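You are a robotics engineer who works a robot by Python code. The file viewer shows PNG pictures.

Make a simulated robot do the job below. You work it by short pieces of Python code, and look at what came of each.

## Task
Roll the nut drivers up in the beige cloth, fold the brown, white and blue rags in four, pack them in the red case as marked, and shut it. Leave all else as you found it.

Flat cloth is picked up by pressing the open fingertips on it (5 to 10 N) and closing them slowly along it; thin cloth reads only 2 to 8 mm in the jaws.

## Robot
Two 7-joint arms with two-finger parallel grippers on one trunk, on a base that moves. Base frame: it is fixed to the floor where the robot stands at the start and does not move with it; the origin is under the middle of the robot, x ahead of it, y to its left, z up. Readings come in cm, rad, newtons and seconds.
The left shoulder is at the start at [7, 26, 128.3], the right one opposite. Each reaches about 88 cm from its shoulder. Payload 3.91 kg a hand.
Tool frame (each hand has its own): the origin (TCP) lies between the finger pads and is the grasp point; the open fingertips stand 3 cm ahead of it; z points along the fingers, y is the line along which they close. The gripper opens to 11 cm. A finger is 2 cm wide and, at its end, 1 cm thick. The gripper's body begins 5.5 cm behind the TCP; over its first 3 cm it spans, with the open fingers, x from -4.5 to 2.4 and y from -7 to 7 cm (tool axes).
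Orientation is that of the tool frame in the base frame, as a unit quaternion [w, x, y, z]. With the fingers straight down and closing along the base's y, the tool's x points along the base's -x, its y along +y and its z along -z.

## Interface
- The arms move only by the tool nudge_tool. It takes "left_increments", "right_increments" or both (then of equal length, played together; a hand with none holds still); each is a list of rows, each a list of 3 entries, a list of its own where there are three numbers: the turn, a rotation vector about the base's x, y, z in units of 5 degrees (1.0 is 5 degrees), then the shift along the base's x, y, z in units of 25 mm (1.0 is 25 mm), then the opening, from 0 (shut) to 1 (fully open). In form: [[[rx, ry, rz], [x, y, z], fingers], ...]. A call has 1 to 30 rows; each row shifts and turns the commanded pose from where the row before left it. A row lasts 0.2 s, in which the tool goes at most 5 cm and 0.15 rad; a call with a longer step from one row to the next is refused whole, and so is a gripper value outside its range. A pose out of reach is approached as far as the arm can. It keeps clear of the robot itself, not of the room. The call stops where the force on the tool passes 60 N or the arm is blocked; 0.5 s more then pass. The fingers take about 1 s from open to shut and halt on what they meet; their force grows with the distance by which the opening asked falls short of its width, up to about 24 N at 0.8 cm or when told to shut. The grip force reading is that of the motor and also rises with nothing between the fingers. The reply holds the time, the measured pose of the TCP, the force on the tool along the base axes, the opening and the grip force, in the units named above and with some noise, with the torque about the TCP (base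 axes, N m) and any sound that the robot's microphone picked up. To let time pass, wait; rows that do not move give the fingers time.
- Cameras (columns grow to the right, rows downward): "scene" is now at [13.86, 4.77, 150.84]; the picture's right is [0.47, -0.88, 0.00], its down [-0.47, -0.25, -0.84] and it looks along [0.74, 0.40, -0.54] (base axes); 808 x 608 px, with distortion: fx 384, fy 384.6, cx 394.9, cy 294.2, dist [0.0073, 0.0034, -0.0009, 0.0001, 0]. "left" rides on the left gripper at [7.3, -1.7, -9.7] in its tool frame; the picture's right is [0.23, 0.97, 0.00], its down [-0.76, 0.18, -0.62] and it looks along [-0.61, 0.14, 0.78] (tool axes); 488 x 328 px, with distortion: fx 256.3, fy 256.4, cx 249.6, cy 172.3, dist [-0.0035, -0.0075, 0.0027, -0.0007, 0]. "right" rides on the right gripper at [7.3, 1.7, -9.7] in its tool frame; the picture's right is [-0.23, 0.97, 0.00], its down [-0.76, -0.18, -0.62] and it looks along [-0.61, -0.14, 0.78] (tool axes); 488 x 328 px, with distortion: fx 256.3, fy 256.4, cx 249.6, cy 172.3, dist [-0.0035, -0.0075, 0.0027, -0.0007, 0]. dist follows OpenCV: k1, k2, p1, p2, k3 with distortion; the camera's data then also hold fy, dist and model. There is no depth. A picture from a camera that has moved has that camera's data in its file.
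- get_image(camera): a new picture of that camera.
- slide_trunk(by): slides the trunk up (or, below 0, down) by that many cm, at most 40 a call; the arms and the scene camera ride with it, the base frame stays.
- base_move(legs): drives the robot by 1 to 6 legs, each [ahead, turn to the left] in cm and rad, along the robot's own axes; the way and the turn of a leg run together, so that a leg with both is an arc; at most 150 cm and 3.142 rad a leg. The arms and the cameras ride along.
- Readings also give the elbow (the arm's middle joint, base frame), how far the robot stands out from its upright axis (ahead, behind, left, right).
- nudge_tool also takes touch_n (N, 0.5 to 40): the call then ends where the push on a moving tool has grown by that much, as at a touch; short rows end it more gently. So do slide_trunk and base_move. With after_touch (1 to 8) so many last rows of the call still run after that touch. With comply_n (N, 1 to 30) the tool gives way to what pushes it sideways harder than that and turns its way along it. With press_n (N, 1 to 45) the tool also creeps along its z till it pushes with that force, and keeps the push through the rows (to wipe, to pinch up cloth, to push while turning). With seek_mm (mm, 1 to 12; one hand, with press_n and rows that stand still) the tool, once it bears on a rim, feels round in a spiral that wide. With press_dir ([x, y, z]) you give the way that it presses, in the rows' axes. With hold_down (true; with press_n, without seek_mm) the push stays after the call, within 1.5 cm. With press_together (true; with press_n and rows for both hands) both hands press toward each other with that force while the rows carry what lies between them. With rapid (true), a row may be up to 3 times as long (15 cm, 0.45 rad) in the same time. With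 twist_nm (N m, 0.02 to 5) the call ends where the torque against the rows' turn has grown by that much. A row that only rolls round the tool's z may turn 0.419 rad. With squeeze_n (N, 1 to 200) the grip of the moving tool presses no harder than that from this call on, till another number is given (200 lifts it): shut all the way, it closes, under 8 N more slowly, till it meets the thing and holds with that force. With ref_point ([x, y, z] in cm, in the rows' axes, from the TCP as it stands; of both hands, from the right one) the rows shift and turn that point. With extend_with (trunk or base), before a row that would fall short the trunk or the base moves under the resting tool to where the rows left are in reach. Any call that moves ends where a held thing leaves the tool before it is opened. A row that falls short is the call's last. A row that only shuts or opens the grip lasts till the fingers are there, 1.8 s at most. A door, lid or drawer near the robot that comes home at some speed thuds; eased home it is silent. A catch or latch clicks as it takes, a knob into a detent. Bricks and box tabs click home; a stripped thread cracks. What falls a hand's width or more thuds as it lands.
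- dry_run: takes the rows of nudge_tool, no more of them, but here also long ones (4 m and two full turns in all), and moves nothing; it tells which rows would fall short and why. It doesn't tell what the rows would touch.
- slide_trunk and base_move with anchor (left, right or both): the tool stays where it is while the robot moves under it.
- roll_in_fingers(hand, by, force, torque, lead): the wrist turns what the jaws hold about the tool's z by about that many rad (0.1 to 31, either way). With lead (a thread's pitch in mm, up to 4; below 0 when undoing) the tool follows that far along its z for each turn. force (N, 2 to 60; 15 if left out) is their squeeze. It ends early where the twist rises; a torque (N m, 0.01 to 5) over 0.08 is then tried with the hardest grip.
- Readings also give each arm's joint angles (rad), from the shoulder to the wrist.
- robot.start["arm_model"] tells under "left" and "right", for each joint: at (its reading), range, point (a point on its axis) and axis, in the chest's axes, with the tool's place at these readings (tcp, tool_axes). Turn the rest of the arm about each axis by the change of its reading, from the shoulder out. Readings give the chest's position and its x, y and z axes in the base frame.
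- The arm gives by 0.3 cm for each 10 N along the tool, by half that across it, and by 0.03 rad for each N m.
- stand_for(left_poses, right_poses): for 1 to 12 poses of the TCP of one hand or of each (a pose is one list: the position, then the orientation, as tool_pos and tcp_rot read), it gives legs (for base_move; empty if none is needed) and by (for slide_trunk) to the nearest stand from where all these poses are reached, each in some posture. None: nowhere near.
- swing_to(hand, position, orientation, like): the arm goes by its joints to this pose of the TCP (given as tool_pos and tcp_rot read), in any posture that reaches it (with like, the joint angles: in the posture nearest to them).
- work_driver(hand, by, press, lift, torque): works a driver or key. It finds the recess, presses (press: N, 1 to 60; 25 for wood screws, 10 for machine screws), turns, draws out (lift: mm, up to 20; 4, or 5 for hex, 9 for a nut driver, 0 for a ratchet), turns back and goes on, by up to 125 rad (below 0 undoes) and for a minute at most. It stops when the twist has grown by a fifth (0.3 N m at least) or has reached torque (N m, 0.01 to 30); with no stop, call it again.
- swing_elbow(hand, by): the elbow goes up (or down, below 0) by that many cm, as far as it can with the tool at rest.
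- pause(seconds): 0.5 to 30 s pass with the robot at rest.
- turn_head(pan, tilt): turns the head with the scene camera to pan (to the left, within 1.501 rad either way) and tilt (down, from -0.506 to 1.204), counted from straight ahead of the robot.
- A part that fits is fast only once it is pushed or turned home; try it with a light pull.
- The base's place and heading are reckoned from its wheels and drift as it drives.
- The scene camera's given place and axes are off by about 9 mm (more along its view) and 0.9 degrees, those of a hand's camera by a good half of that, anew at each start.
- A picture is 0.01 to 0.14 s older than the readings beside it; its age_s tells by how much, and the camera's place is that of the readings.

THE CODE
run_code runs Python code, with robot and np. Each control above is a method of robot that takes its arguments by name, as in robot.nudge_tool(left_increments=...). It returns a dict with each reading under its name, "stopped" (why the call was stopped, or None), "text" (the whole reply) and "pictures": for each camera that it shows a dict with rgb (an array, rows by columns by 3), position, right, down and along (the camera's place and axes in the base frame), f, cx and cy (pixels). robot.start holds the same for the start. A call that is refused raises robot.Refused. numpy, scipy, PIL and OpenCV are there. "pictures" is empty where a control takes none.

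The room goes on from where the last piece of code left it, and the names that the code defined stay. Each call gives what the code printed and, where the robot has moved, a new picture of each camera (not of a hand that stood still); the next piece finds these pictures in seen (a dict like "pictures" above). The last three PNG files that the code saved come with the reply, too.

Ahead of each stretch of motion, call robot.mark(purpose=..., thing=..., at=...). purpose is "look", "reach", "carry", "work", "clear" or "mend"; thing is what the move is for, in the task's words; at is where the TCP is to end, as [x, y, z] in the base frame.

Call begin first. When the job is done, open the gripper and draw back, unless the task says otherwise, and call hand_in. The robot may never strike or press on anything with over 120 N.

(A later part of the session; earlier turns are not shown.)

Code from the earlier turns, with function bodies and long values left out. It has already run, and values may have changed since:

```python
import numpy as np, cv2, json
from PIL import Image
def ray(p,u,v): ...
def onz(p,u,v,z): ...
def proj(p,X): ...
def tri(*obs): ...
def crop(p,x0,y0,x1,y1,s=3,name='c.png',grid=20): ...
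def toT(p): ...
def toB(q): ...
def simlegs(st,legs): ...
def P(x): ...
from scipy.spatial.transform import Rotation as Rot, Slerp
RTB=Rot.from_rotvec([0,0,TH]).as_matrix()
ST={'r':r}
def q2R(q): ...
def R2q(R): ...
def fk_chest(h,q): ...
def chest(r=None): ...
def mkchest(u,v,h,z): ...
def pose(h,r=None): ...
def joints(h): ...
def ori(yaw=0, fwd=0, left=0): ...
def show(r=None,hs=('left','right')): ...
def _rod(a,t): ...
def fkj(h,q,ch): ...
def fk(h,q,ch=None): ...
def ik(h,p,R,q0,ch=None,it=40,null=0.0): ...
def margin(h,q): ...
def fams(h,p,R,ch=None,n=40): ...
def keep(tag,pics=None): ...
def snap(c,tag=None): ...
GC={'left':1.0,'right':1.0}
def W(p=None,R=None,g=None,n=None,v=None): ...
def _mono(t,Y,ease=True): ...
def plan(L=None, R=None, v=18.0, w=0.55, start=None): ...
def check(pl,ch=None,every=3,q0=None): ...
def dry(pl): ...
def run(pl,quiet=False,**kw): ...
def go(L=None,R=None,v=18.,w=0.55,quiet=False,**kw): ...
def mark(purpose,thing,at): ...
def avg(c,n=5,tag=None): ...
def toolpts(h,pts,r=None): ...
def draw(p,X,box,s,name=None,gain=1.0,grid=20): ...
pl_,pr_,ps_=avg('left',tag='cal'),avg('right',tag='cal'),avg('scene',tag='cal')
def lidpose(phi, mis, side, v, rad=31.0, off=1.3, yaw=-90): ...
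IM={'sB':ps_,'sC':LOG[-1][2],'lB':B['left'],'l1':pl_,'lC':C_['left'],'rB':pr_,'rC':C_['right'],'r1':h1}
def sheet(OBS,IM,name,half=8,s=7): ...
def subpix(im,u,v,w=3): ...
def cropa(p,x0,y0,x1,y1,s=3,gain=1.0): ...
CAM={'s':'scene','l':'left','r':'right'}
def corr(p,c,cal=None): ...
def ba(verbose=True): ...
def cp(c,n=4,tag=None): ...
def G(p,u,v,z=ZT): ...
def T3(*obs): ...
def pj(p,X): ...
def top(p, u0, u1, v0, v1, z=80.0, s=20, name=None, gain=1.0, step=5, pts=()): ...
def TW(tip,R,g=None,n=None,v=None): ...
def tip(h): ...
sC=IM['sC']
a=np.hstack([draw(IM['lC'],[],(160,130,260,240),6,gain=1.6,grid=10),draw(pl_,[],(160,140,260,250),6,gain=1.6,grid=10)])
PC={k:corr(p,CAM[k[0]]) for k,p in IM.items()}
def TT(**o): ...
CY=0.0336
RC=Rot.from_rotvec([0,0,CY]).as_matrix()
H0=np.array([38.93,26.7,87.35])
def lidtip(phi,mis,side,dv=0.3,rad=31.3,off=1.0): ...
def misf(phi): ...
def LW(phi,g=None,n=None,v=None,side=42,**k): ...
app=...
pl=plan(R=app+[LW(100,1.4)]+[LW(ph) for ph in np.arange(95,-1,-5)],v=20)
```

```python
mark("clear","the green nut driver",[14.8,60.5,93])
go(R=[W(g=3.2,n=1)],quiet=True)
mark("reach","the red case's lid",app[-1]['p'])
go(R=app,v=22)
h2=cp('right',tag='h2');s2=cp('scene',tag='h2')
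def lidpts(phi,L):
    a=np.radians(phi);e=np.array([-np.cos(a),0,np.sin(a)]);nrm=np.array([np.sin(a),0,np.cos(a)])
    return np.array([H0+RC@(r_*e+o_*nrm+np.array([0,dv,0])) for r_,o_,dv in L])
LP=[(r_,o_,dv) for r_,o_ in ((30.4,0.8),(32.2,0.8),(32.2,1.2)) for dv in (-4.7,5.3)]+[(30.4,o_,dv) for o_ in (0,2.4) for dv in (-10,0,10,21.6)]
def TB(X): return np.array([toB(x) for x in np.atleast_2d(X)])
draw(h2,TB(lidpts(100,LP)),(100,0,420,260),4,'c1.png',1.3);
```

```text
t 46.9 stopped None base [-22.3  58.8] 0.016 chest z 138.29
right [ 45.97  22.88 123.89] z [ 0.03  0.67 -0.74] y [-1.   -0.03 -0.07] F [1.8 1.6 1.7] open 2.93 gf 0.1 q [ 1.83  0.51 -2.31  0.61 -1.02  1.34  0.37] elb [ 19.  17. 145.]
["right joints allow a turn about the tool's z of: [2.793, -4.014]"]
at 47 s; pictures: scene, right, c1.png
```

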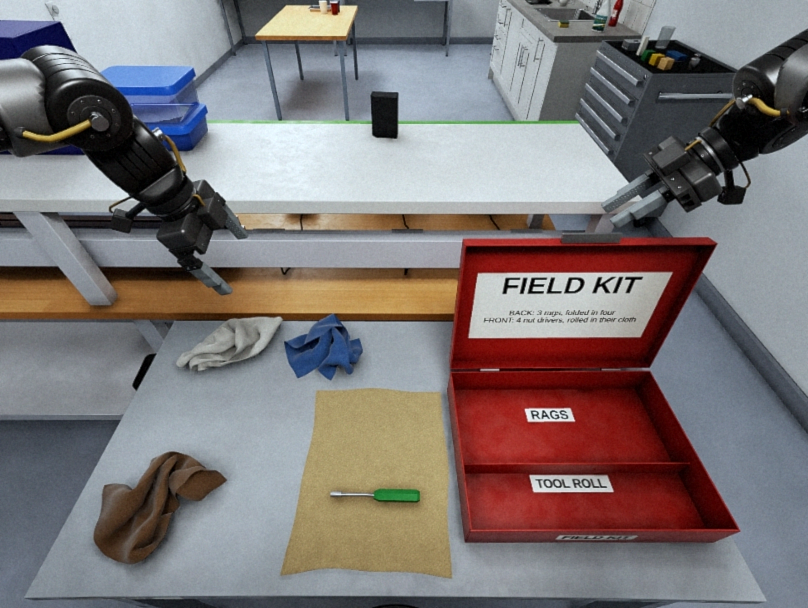

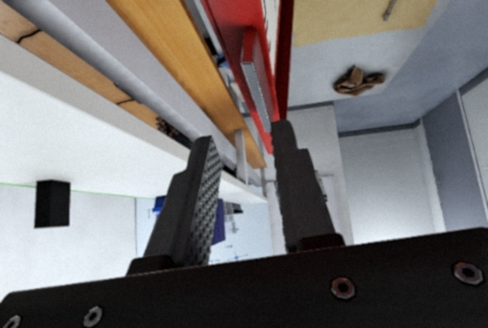

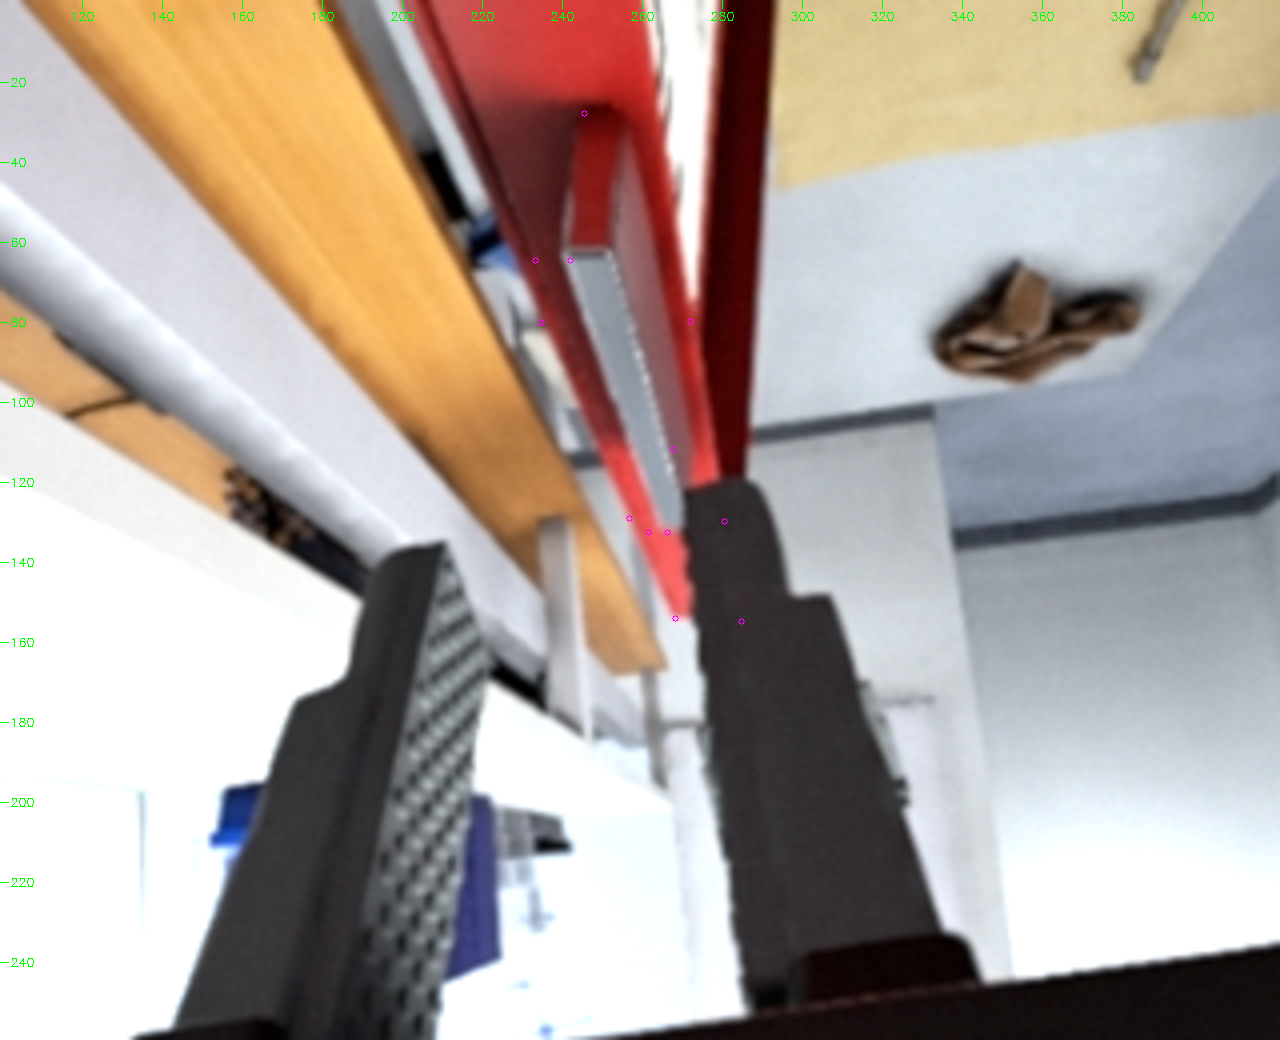

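```python
def LW(phi,g=None,n=None,v=None,side=42,off=0.55,**k): return TW(*lidtip(phi,misf(phi),side,off=off,**k),g=g,n=n,v=v)
go(R=[LW(99.8,1.9,rad=32.8,dv=-0.8,v=8),LW(99.8,1.4,rad=31.3,v=5),W(n=2)])
h3=cp('right',tag='h3');draw(h3,TB(lidpts(99.8,LP)),(160,30,360,200),5,'c1.png',1.3);
```

```text
t 48.3 stopped None base [-22.3  58.8] 0.016 chest z 138.29
right [ 44.69  25.29 120.39] z [ 0.04  0.67 -0.74] y [-1.   -0.03 -0.08] F [2.2 1.5 1.9] open 1.32 gf 0.0 q [ 1.76  0.61 -2.    0.78 -1.15  1.03  0.33] elb [ 18.  14. 143.]
["right joints allow a turn about the tool's z of: [2.967, -4.014]"]
at 48 s; pictures: scene, right, c1.png
```

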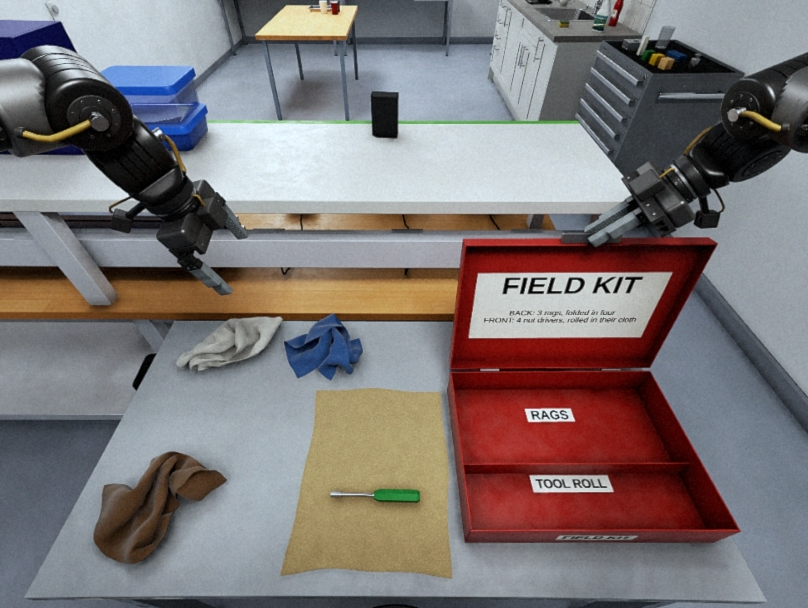

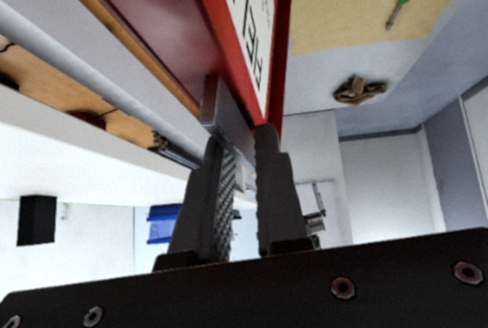

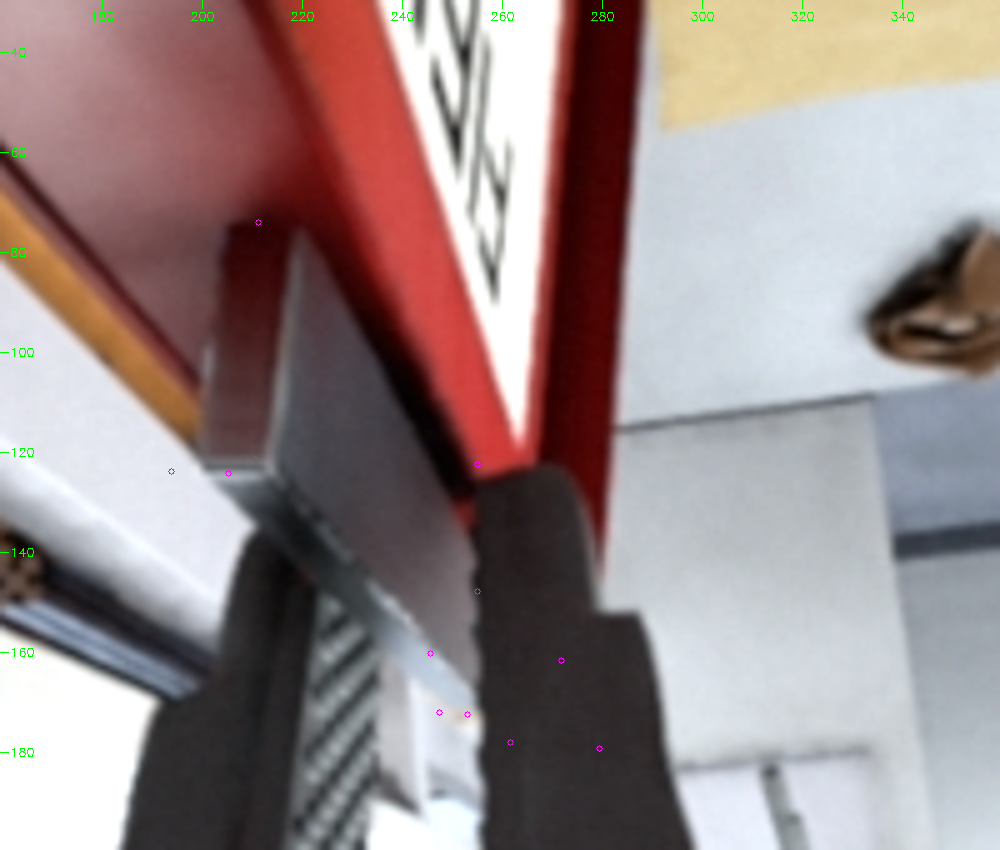

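```python
mark("work","the red case's lid",LW(0)['p'])
go(R=[LW(ph,n=1) for ph in (98,95,91,87,83,79,75,71,67,63,59,55,51,47,43,39,36,34)],v=22)
h4=cp('right',tag='h4');draw(h4,TB(lidpts(34,LP)),(160,30,360,200),5,'c1.png',1.3);
```

```text
t 52.3 stopped None base [-22.3  58.8] 0.016 chest z 138.29
right [ 11.52  24.03 106.56] z [ 0.57  0.69 -0.44] y [-0.59 -0.02 -0.81] F [0.8 0.9 1.2] open 1.39 gf 0.8 q [ 0.92  1.62 -1.99  2.26  0.3   0.15 -0.28] elb [-14.  -5. 137.]
["right joints allow a turn about the tool's z of: [3.142, -2.618]"]
at 52 s; pictures: scene, right, c1.png
```

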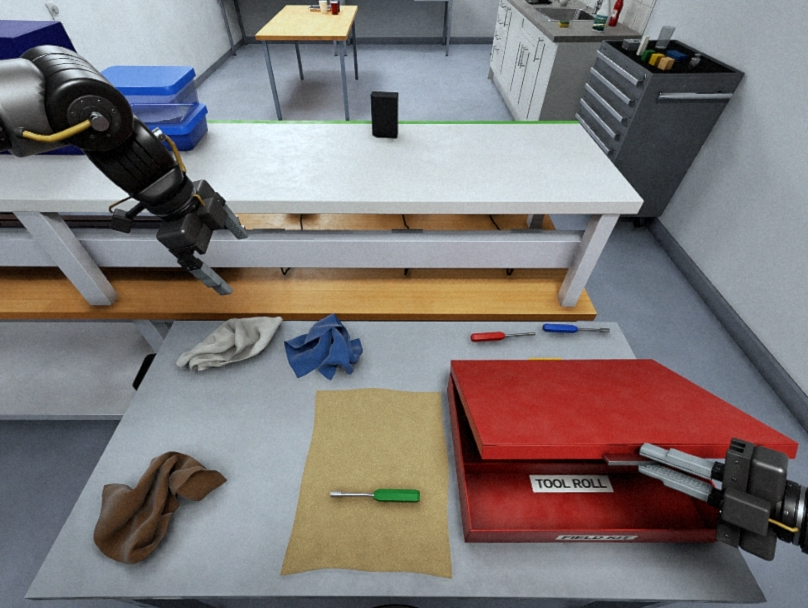

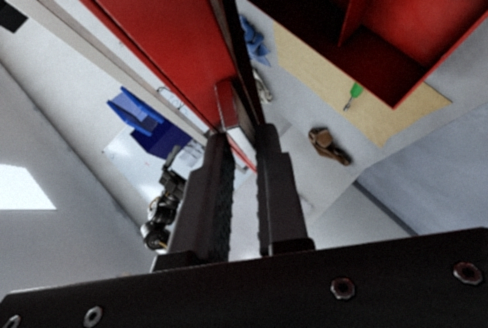

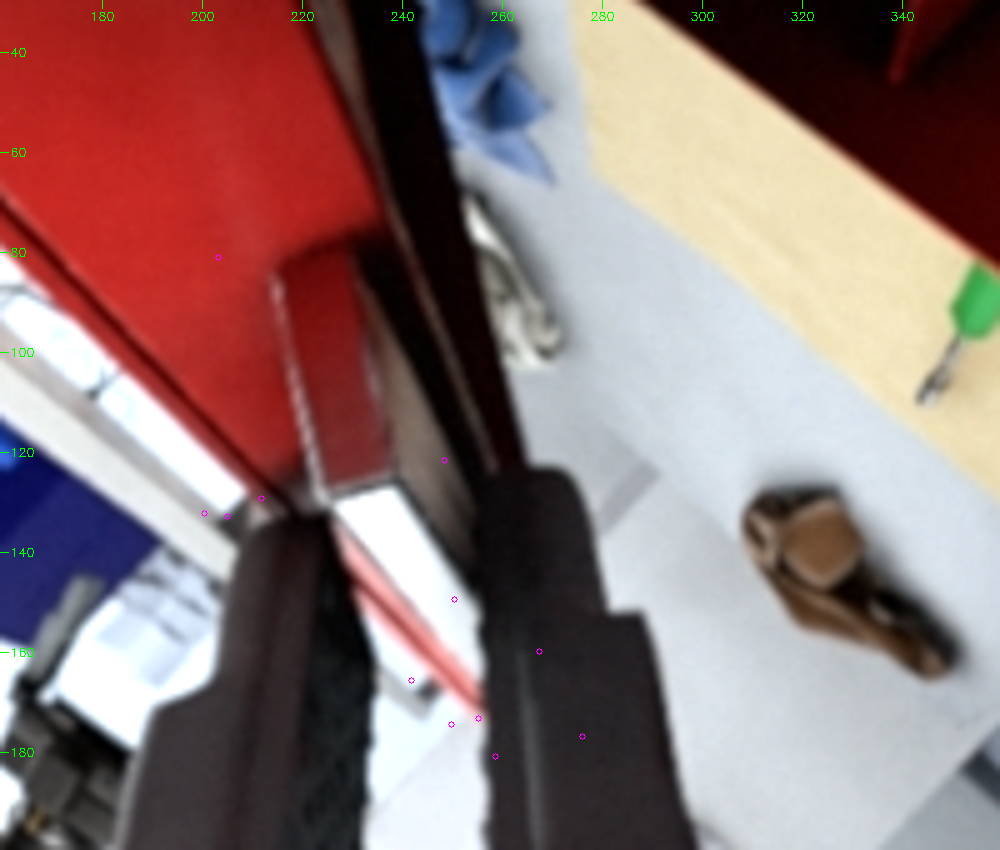

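```python
keep('h4',{'scene':avg('scene')})
go(R=[LW(ph,n=1) for ph in (32,29,25,21,17,13.5,10,7,4.8,3,1.8,0.9,0.3,0)]+[W(n=1)],v=22)
h5=cp('right',tag='h5');draw(h5,TB(lidpts(0,LP)),(160,30,360,200),5,'c1.png',1.3);
```

```text
t 55.5 stopped None base [-22.3  58.8] 0.016 chest z 138.28
right [ 5.56 23.87 88.04] z [ 0.72  0.7  -0.05] y [-0.07 -0.   -1.  ] F [ 2.3 -0.   4.4] open 1.34 gf 0.3 q [ 0.02  0.97 -1.63  1.36  1.22  0.64 -0.49] elb [-14.   3. 114.]
["right joints allow a turn about the tool's z of: [4.887, -2.618]"]
at 56 s; pictures: scene, right, c1.png
```

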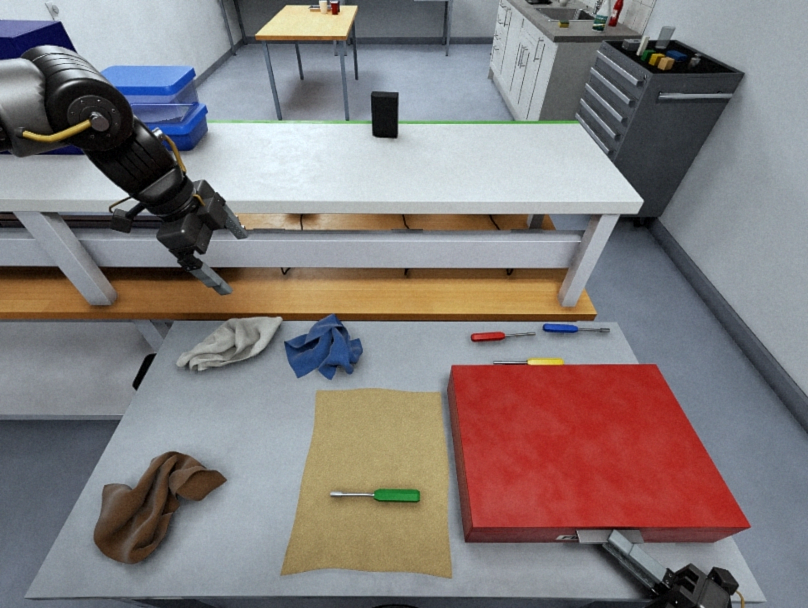

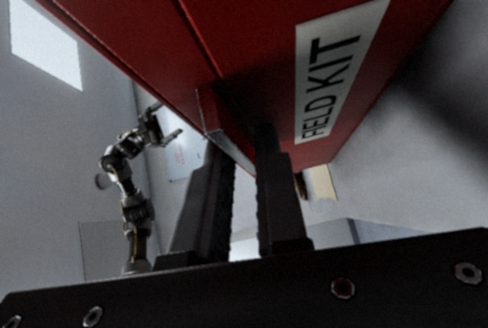

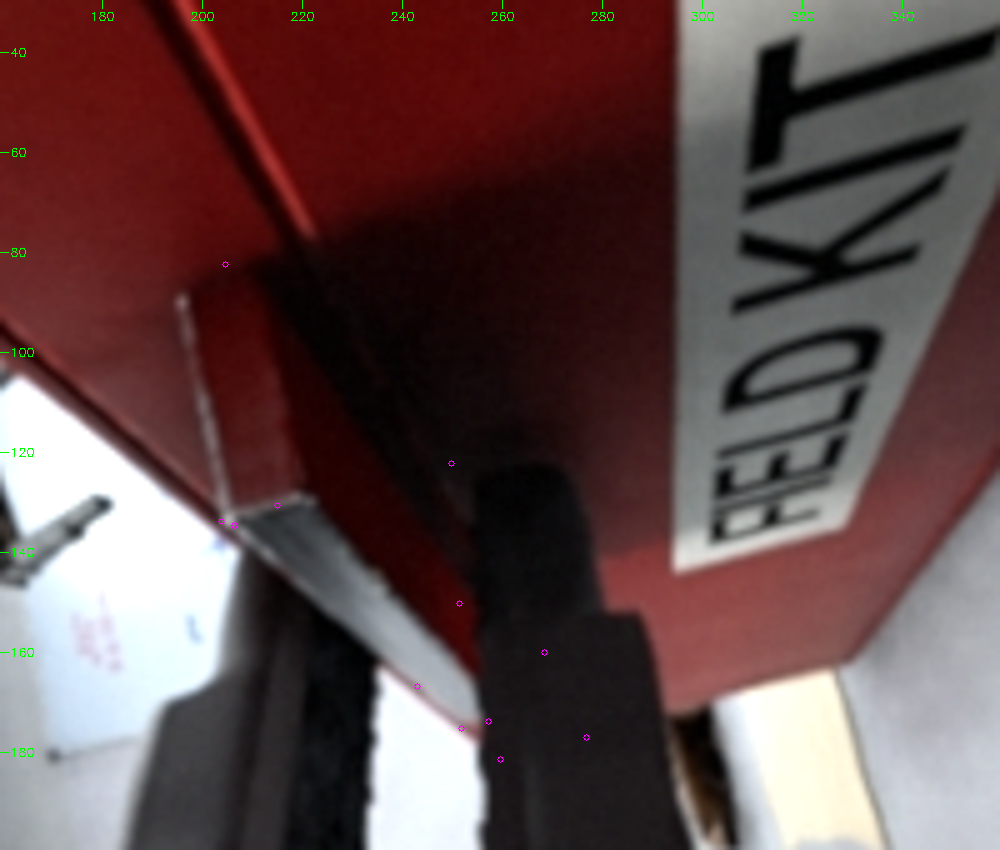

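```python
s5=cp('scene',tag='h5')
top(s5,36,62,0,50,80.8,22,'c1.png',step=2)
bx=toT(ST['r']['robot x, y, heading'][:2])
for hd in (0.3,0.4,0.5):
  for z in (115,120,125):
    ch=mkchest(bx[0]+0.3,bx[1]+0.3,hd+0.016,z);o=[]
    for t,R in (([45.6,26.5,80.3],ori(-268,3)),([53.1,35.3,80.3],ori(-263,4)),([55.9,16.7,80.3],ori(-271,5)),([55.9,16.7,93],ori(-271,5)),([18,67,80.5],ori(-270))):
        q,e,er=ik('right',np.array(t)-3*R[:,2],R,[1.6,0.3,-2,1,-1,0.3,1],ch,it=80,null=0.2);o.append((round(e+20*er,1),round(margin('right',q),2),round(q[3],2)))
    print(hd,z,[tuple(float(a) for a in x) for x in o])
```

```text
0.3 115 [(0.0, 0.21, 1.36), (0.0, 0.22, 0.93), (0.0, 0.08, 0.39), (0.9, 0.04, 0.5), (0.0, 0.32, 2.01)]
0.3 120 [(0.0, 0.26, 1.29), (0.0, 0.26, 0.83), (0.1, 0.04, 0.28), (0.1, 0.04, 0.37), (0.0, 0.3, 1.93)]
0.3 125 [(0.0, 0.32, 1.19), (0.0, 0.3, 0.66), (1.2, 0.04, 0.36), (0.0, 0.07, 0.41), (0.0, 0.28, 1.83)]
0.4 115 [(0.0, 0.18, 1.46), (0.0, 0.22, 1.1), (0.0, 0.28, 0.46), (0.0, 0.11, 0.49), (0.0, 0.31, 2.11)]
0.4 120 [(0.0, 0.25, 1.39), (0.0, 0.27, 1.02), (0.0, 0.35, 0.4), (0.0, 0.15, 0.5), (0.0, 0.3, 2.03)]
0.4 125 [(0.0, 0.33, 1.3), (0.0, 0.31, 0.9), (0.0, 0.19, 0.34), (0.0, 0.22, 0.48), (0.0, 0.29, 1.93)]
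0.5 115 [(0.0, 0.14, 1.53), (0.0, 0.2, 1.23), (0.0, 0.2, 0.59), (0.0, 0.04, 0.63), (0.0, 0.3, 2.21)]
0.5 120 [(0.0, 0.25, 1.47), (0.0, 0.26, 1.16), (0.0, 0.31, 0.5), (0.0, 0.06, 0.62), (0.0, 0.29, 2.13)]
0.5 125 [(0.0, 0.35, 1.39), (0.0, 0.33, 1.05), (0.0, 0.37, 0.41), (0.0, 0.15, 0.62), (0.0, 0.28, 2.02)]
at 56 s; pictures: c1.png
```

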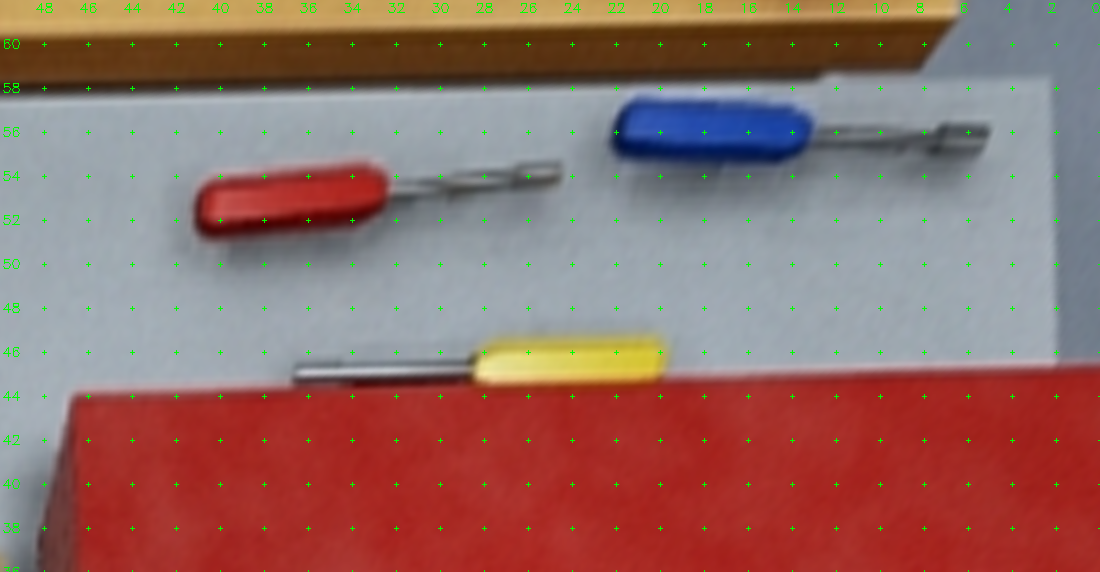

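```python
def preride(t,R,dh,dz):
    Rz=Rot.from_rotvec([0,0,-dh]).as_matrix();b=np.r_[toT(ST['r']['robot x, y, heading'][:2]),0]
    return b+Rz@(np.array(t,float)-b)-[0,0,dz],Rz@R
t1,R1=preride([52.3,34.5,92],ori(-264,4),0.45,-17);print(t1)
p,R=pose('right');t0=tip('right')
wp=[TW(t0-3.5*R[:,2]+[-0.3,0,0.1],R,2.0,v=10),TW([6,19,98],lidtip(20,-10,38)[1],3.4),TW([20,10,108],ori(-280,22,18),3.6),TW(t1,R1,3.6)]
pl=plan(R=wp,v=22,w=0.7);check(pl);dry(pl)
print(pl['right']['P'].round(0).tolist())
```

```text
[ 34.29044909   4.45511761 109.        ]
right rows 18 worst (np.float64(0.0), 18) min margin 0.14 q end [-1.01  2.39  0.28  1.4  -0.71  0.47  0.99] elbow [-18.  -5. 115.] [ 11.   8. 151.]
DRY(x1): ['every row is in reach']
[[6.0, 24.0, 88.0], [4.0, 23.0, 88.0], [3.0, 21.0, 88.0], [3.0, 20.0, 90.0], [3.0, 19.0, 93.0], [4.0, 18.0, 96.0], [4.0, 17.0, 99.0], [5.0, 16.0, 101.0], [6.0, 15.0, 103.0], [9.0, 14.0, 105.0], [11.0, 12.0, 107.0], [14.0, 11.0, 109.0], [16.0, 10.0, 110.0], [19.0, 9.0, 111.0], [22.0, 8.0, 111.0], [26.0, 7.0, 111.0], [29.0, 6.0, 112.0], [32.0, 5.0, 112.0], [34.0, 5.0, 112.0]]
at 56 s; pictures: scene
```

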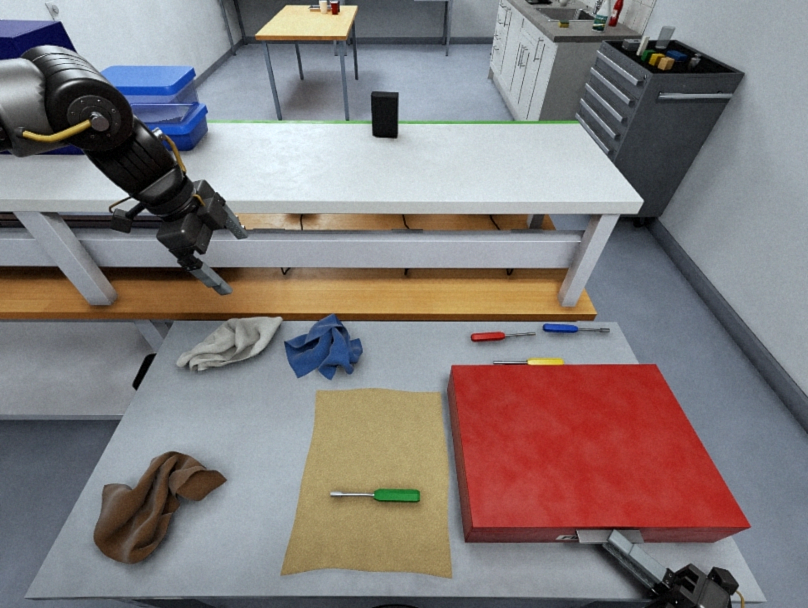

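```python
wp=[TW(t0-3.5*R[:,2]+[-0.3,0,0.1],R,2.0,v=10),TW([4.3,20,95],lidtip(14,-8,40)[1],3.6)]
pl=plan(R=wp,v=20,w=0.7);check(pl)
qa,_,_=ik('right',wp[-1]['p'],wp[-1]['R'],joints('right'),it=60)
o=fams('right',t1-3*R1[:,2],R1,n=20);qb=[q for q in o if q[2]<-1.2 and q[0]>0.5][0]
for s in np.linspace(0,1,9):
    p_,R_,pts=fk('right',qa+(qb-qa)*s);print((p_+3*R_[:,2]).round(0),R_[:,2].round(1),pts[3].round(0),pts[5].round(0))
```

```text
right rows 5 worst (np.float64(0.0), 5) min margin 0.31 q end [-0.23  1.38 -1.38  1.83  0.92  0.52 -0.51] elbow [-18.  -4. 115.] [-15.   3. 128.]
   [1.84 0.15 2.06 1.32 1.07 0.32 2.  ] m 0.39 elb [ 21.  25. 147.]
   [ 1.81  0.96 -2.03  1.25 -1.31  0.16  0.65] m 0.15 elb [  9.   4. 143.]
   [-1.02  2.37  0.32  1.39 -0.74  0.46  0.97] m 0.14 elb [ 11.   8. 150.]
[ 4. 20. 95.] [ 0.7  0.7 -0.3] [-14.  -4. 128.] [-11.   5. 101.]
[ 8. 22. 91.] [ 0.6  0.7 -0.4] [-11.  -3. 126.] [-5.  6. 99.]
[12. 23. 87.] [ 0.5  0.7 -0.5] [ -8.  -2. 126.] [ 2.  7. 98.]
[17. 22. 85.] [ 0.4  0.7 -0.6] [ -4.  -2. 126.] [ 9.  7. 99.]
[22. 20. 85.] [ 0.3  0.6 -0.7] [ -1.  -1. 127.] [ 16.   7. 102.]
[27. 17. 88.] [ 0.2  0.5 -0.9] [  3.   0. 130.] [ 22.   7. 107.]
[31. 13. 93.] [ 0.2  0.3 -0.9] [  6.   1. 133.] [ 27.   6. 113.]
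[ 34.   9. 100.] [ 0.1  0.1 -1. ] [  8.   3. 137.] [ 31.   6. 121.]
[ 34.   4. 109.] [ 0.1 -0.  -1. ] [  9.   4. 143.] [ 33.   5. 131.]
at 56 s; pictures: none, as the robot has not moved
```

```python
mark("clear","the red case's lid",[12,16,106])
wp=[TW(t0-3.5*R[:,2]+[-0.3,0,0.1],R,2.0,v=10),TW([6.5,20,96],lidtip(20,-12,38)[1],3.4),TW([15,17,103],ori(-275,35,28),3.6)]
go(R=wp,v=22,w=0.7)
pl=plan(R=[TW(t1,R1,3.6)],v=22,w=0.7);check(pl)
```

```text
t 58.2 stopped None base [-22.3  58.8] 0.016 chest z 138.29
right [ 13.33  15.76 105.2 ] z [ 0.56  0.43 -0.71] y [-0.83  0.22 -0.51] F [ 1.1 -0.   2.7] open 3.65 gf 0.0 q [ 0.24  1.74 -1.16  2.23  0.05 -0.08  0.3 ] elb [-14.  -5. 142.]
["right joints allow a turn about the tool's z of: [2.618, -3.316]"]
right rows 7 worst (np.float64(0.0), 7) min margin 0.07 q end [ 1.72  0.98 -1.85  1.22 -1.4   0.09  0.61] elbow [-14.  -5. 131.] [  9.   3. 142.]
at 58 s; pictures: scene, right
```

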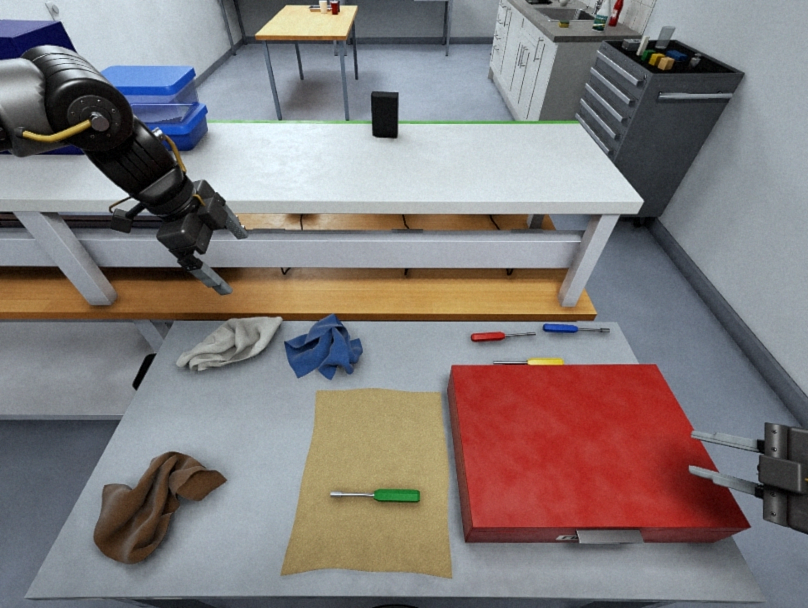

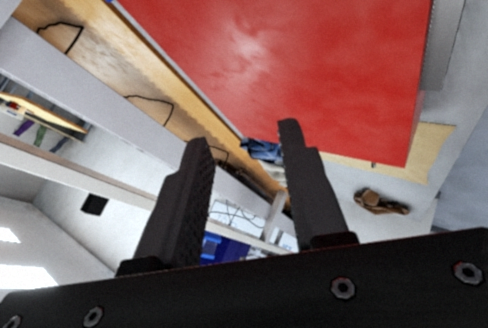

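```python
qa=joints('right');zs=[]
for s in np.linspace(0,1,11):
    p_,R_,pts=fk('right',qa+(qb-qa)*s);zs.append((p_+3*R_[:,2]).round(0))
print(np.array(zs).tolist())
if min(z[2] for z in zs)>96:
    mark("reach","the red nut driver",[52.1,34.5,95])
    ST['r']=robot.swing_to(hand='right',position=toB(t1-3*R1[:,2]).tolist(),orientation=R2q(RTB@R1),like=qb.tolist());show(hs=('right',))
    ST['r']=robot.base_move(legs=[[0,0.45]]);show()
```

```text
[[15.0, 17.0, 103.0], [16.0, 16.0, 100.0], [17.0, 15.0, 97.0], [19.0, 14.0, 95.0], [21.0, 14.0, 94.0], [23.0, 13.0, 93.0], [25.0, 12.0, 94.0], [28.0, 11.0, 96.0], [30.0, 9.0, 99.0], [33.0, 7.0, 103.0], [34.0, 4.0, 109.0]]
at 58 s; pictures: none, as the robot has not moved
```

```python
mark("reach","the red nut driver",[52.1,34.5,95])
go(R=[TW([27,11,103],ori(-283,12,12)),TW(t1,R1,3.6)],v=20,w=0.7)
```

```text
t 61.0 stopped None base [-22.3  58.8] 0.016 chest z 138.48
right [ 34.12   4.52 111.91] z [ 0.06 -0.02 -1.  ] y [-0.94  0.34 -0.07] F [-0.  -0.1  0.3] open 3.65 gf 0.1 q [ 1.64  0.99 -1.7   1.19 -1.46  0.03  0.57] elb [  9.   3. 140.]
["right joints allow a turn about the tool's z of: [2.443, -3.84]"]
at 61 s; pictures: scene, right
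```

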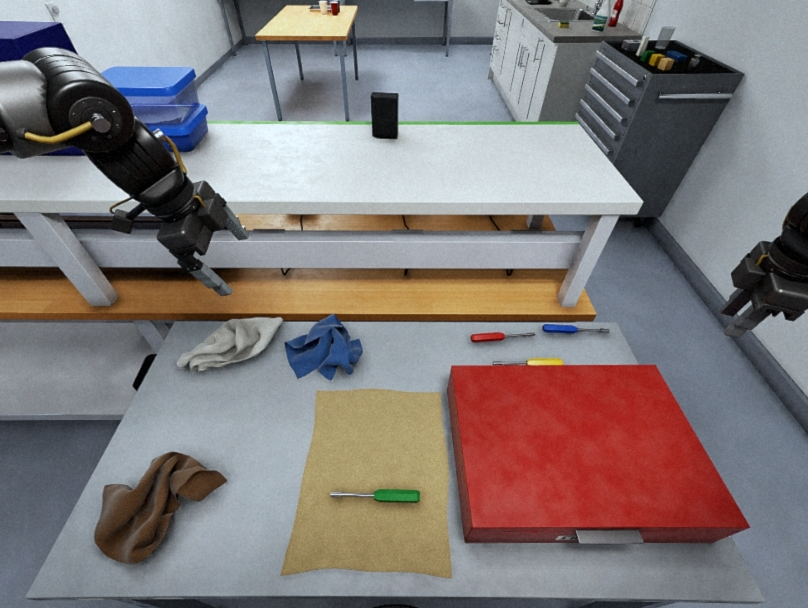

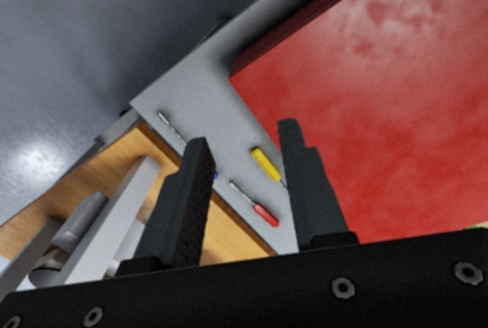

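```python
r6=cp('right',tag='h6')
ST['r']=robot.base_move(legs=[[0,0.45]]);show()
if not ST['r']['stopped']:
    ST['r']=robot.slide_trunk(by=-17);show()
h7=cp('right',tag='h7');s7=cp('scene',tag='h7')
top(h7,40,62,15,55,80.8,28,'c1.png',step=2,gain=1.2);
top(s7,0,60,40,122,80,13,'c2.png');
```

```text
t 63.3 stopped None base [-22.5  59.1] 0.472 chest z 138.48
left [ 21.08 112.28 117.95] z [ 0.27 -0.16 -0.95] y [0.88 0.44 0.17] F [ 0.3  0.1 -0.1] open 11.0 gf 0.0 q [ 1.8   0.67 -1.84  1.44 -1.15  0.26  0.81] elb [-10. 118. 145.]
right [ 51.93  34.56 112.  ] z [ 0.07  0.   -1.  ] y [-0.99 -0.1  -0.07] F [ 0.1 -0.   0.3] open 3.65 gf 0.0 q [ 1.64  0.99 -1.7   1.19 -1.46  0.02  0.57] elb [ 30.  23. 140.]
t 65.9 stopped None base [-22.5  59.1] 0.472 chest z 121.49
left [ 21.12 112.14 101.1 ] z [ 0.27 -0.16 -0.95] y [0.88 0.44 0.17] F [0.1 0.4 0. ] open 11.0 gf 0.1 q [ 1.81  0.67 -1.84  1.44 -1.15  0.26  0.81] elb [-10. 118. 128.]
right [51.94 34.43 95.01] z [ 0.07  0.   -1.  ] y [-0.99 -0.1  -0.07] F [ 0.3 -0.   0.4] open 3.65 gf 0.1 q [ 1.64  0.99 -1.71  1.2  -1.46  0.03  0.58] elb [ 30.  22. 123.]
at 66 s; pictures: scene, right, left, c1.png, c2.png
```

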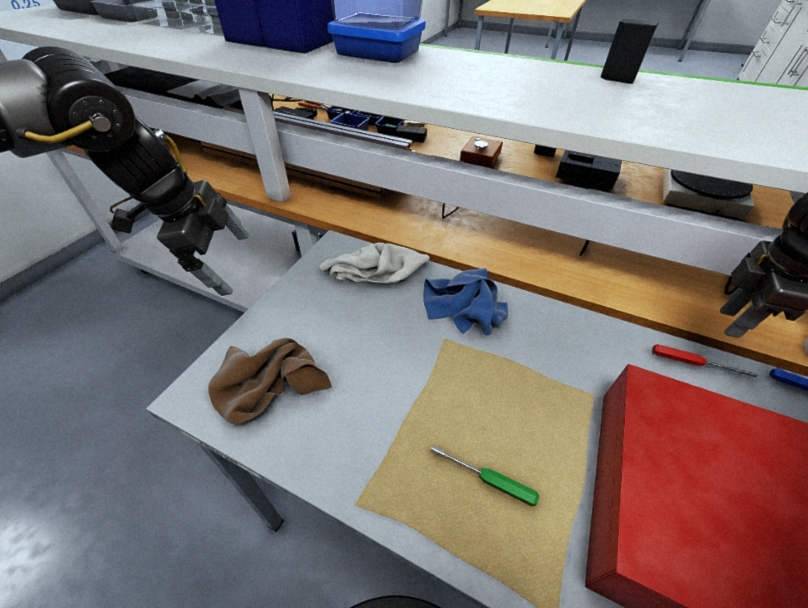

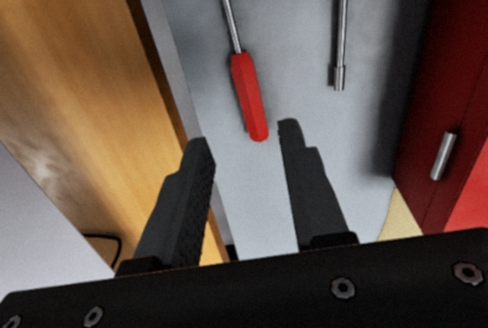

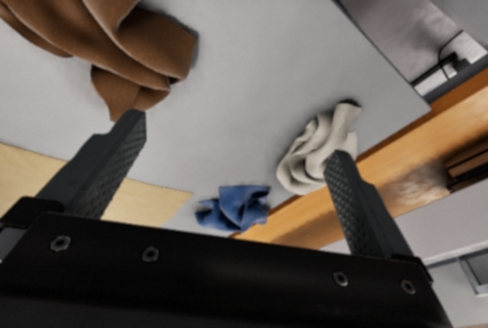

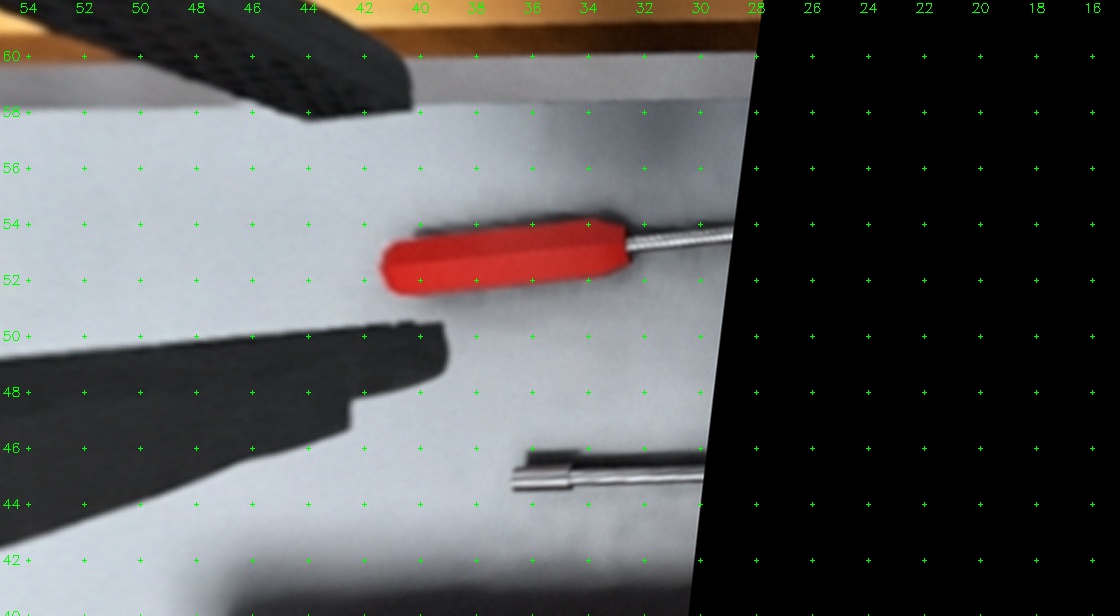

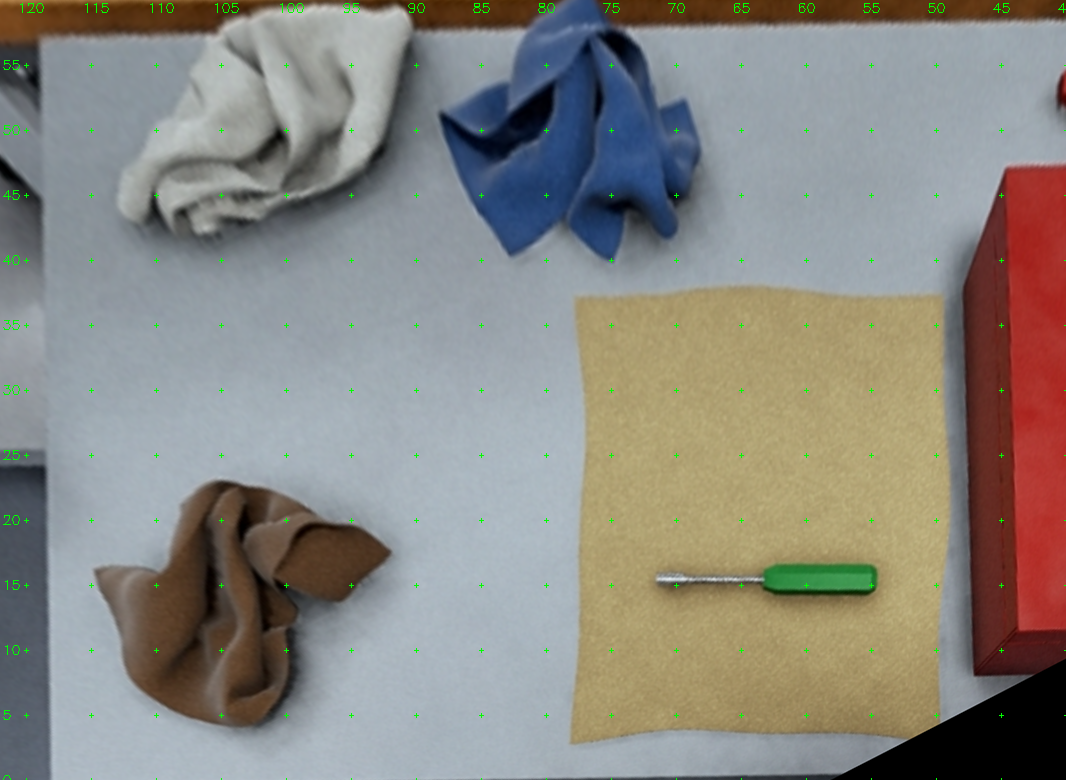

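```python
Rg=ori(-264.5,3)
go(R=[TW([52.85,35.1,84],Rg,3.6,v=14),TW([53.07,35.1,80.22],Rg,3.6,v=7),W(n=1)])
r=go(R=[W(g=0,n=1)])
if 1.6<r['right_opening']<2.6:
    mark("carry","the red nut driver",[16.65,66.8,84.5])
    pl=plan(R=[TW([52.3,37,90],ori(-265,3)),TW([44,54,94],ori(-268,2)),TW([22,65.5,91],ori(-270)),TW([16.8,66.8,85.5],ori(-270),v=12)],v=22);check(pl);run(pl)
    h8=cp('right',tag='h8');top(h8,8,26,48,80,80.95,32,'c1.png',step=2,gain=1.2);
```

```text
t 67.4 stopped None base [-22.5  59.1] 0.472 chest z 121.65
right [52.93 35.08 83.15] z [ 0.05 -0.   -1.  ] y [-0.99 -0.1  -0.05] F [-0.1 -0.5  0.9] open 3.65 gf 0.2 q [ 1.46  0.88 -1.87  1.02 -1.16  0.1   0.56] elb [ 31.  26. 118.]
["right joints allow a turn about the tool's z of: [2.618, -3.84]"]
t 68.8 stopped None base [-22.5  59.1] 0.472 chest z 121.65
right [52.88 35.08 83.15] z [ 0.05 -0.   -1.  ] y [-0.99 -0.1  -0.05] F [-0.1  0.4  0.5] open 2.13 gf 23.7 q [ 1.46  0.88 -1.87  1.02 -1.16  0.1   0.56] elb [ 31.  26. 118.]
["right joints allow a turn about the tool's z of: [2.618, -3.84]"]
right rows 19 worst (np.float64(0.0), 19) min margin 0.11 q end [ 1.69  0.2  -2.01  2.15 -1.15 -0.12  2.37] elbow [ 31.  25. 118.] [ 33.  51. 130.]
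t 73.1 stopped None base [-22.5  59.1] 0.472 chest z 121.38
right [16.82 66.74 88.54] z [-0.  0. -1.] y [-1.  0.  0.] F [ 0.2  0.5 -0.5] open 2.13 gf 24.0 q [ 1.67  0.22 -1.97  2.15 -1.2  -0.12  2.37] elb [ 31.  51. 124.]
["right joints allow a turn about the tool's z of: [0.524, -5.411]"]
at 73 s; pictures: scene, right, c1.png
```

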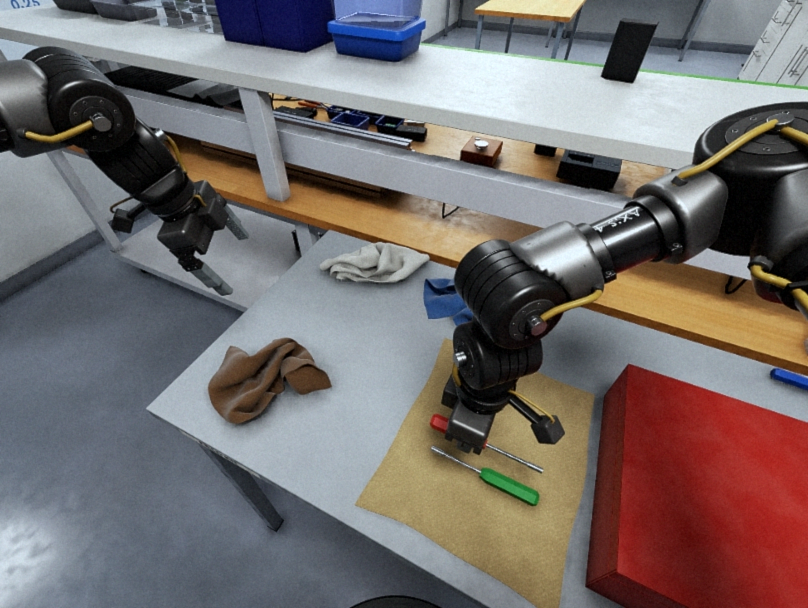

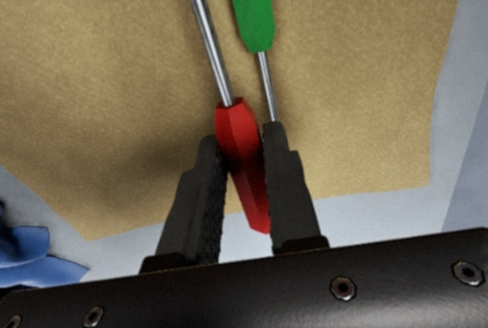

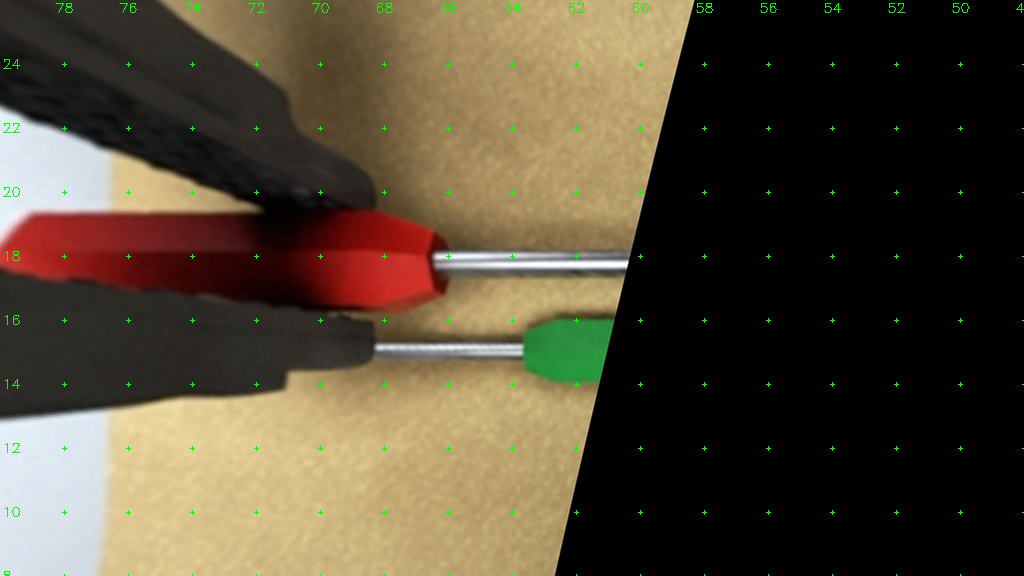

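```python
go(R=[TW([16.75,66.8,81.35],ori(-270),v=7),W(n=1)])
go(R=[W(g=3.0,n=1)],quiet=True)
mark("reach","the yellow nut driver",[45.7,26.5,83.2])
pl=plan(R=[TW([17.2,66.5,87],ori(-270),v=14),TW([27,55,95],ori(-270),3.6),TW([41,33,95],ori(-269,-1)),TW([45.7,26.5,90],ori(-268,-2))],v=24);check(pl);run(pl)
h9=cp('right',tag='h9');top(h9,38,60,12,46,80.8,30,'c1.png',step=2,gain=1.2);
s9=cp('scene');top(s9,8,26,48,80,80.95,32,'c2.png',step=2);
```

```text
t 74.1 stopped None base [-22.5  59.1] 0.472 chest z 121.38
right [16.8  66.82 84.33] z [ 0.    0.01 -1.  ] y [-1.   -0.01 -0.  ] F [ 0.1  0.3 -0.2] open 2.13 gf 24.3 q [ 1.58  0.21 -2.01  2.09 -1.18 -0.21  2.3 ] elb [ 31.  51. 120.]
["right joints allow a turn about the tool's z of: [0.698, -5.411]"]
right rows 17 worst (np.float64(0.0), 17) min margin 0.06 q end [ 1.87  1.16 -2.13  1.41 -1.34  0.19  0.66] elbow [ 25.  16. 120.] [ 32.  51. 132.]
t 79.4 stopped None base [-22.5  59.1] 0.472 chest z 121.49
right [45.74 26.5  92.97] z [-0.04  0.   -1.  ] y [-1.   -0.03  0.04] F [0.1 0.5 0.2] open 3.63 gf 0.0 q [ 1.96  1.14 -2.3   1.43 -1.26  0.24  0.7 ] elb [ 26.  17. 126.]
["right joints allow a turn about the tool's z of: [2.269, -3.665]"]
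at 79 s; pictures: scene, right, c1.png, c2.png
```

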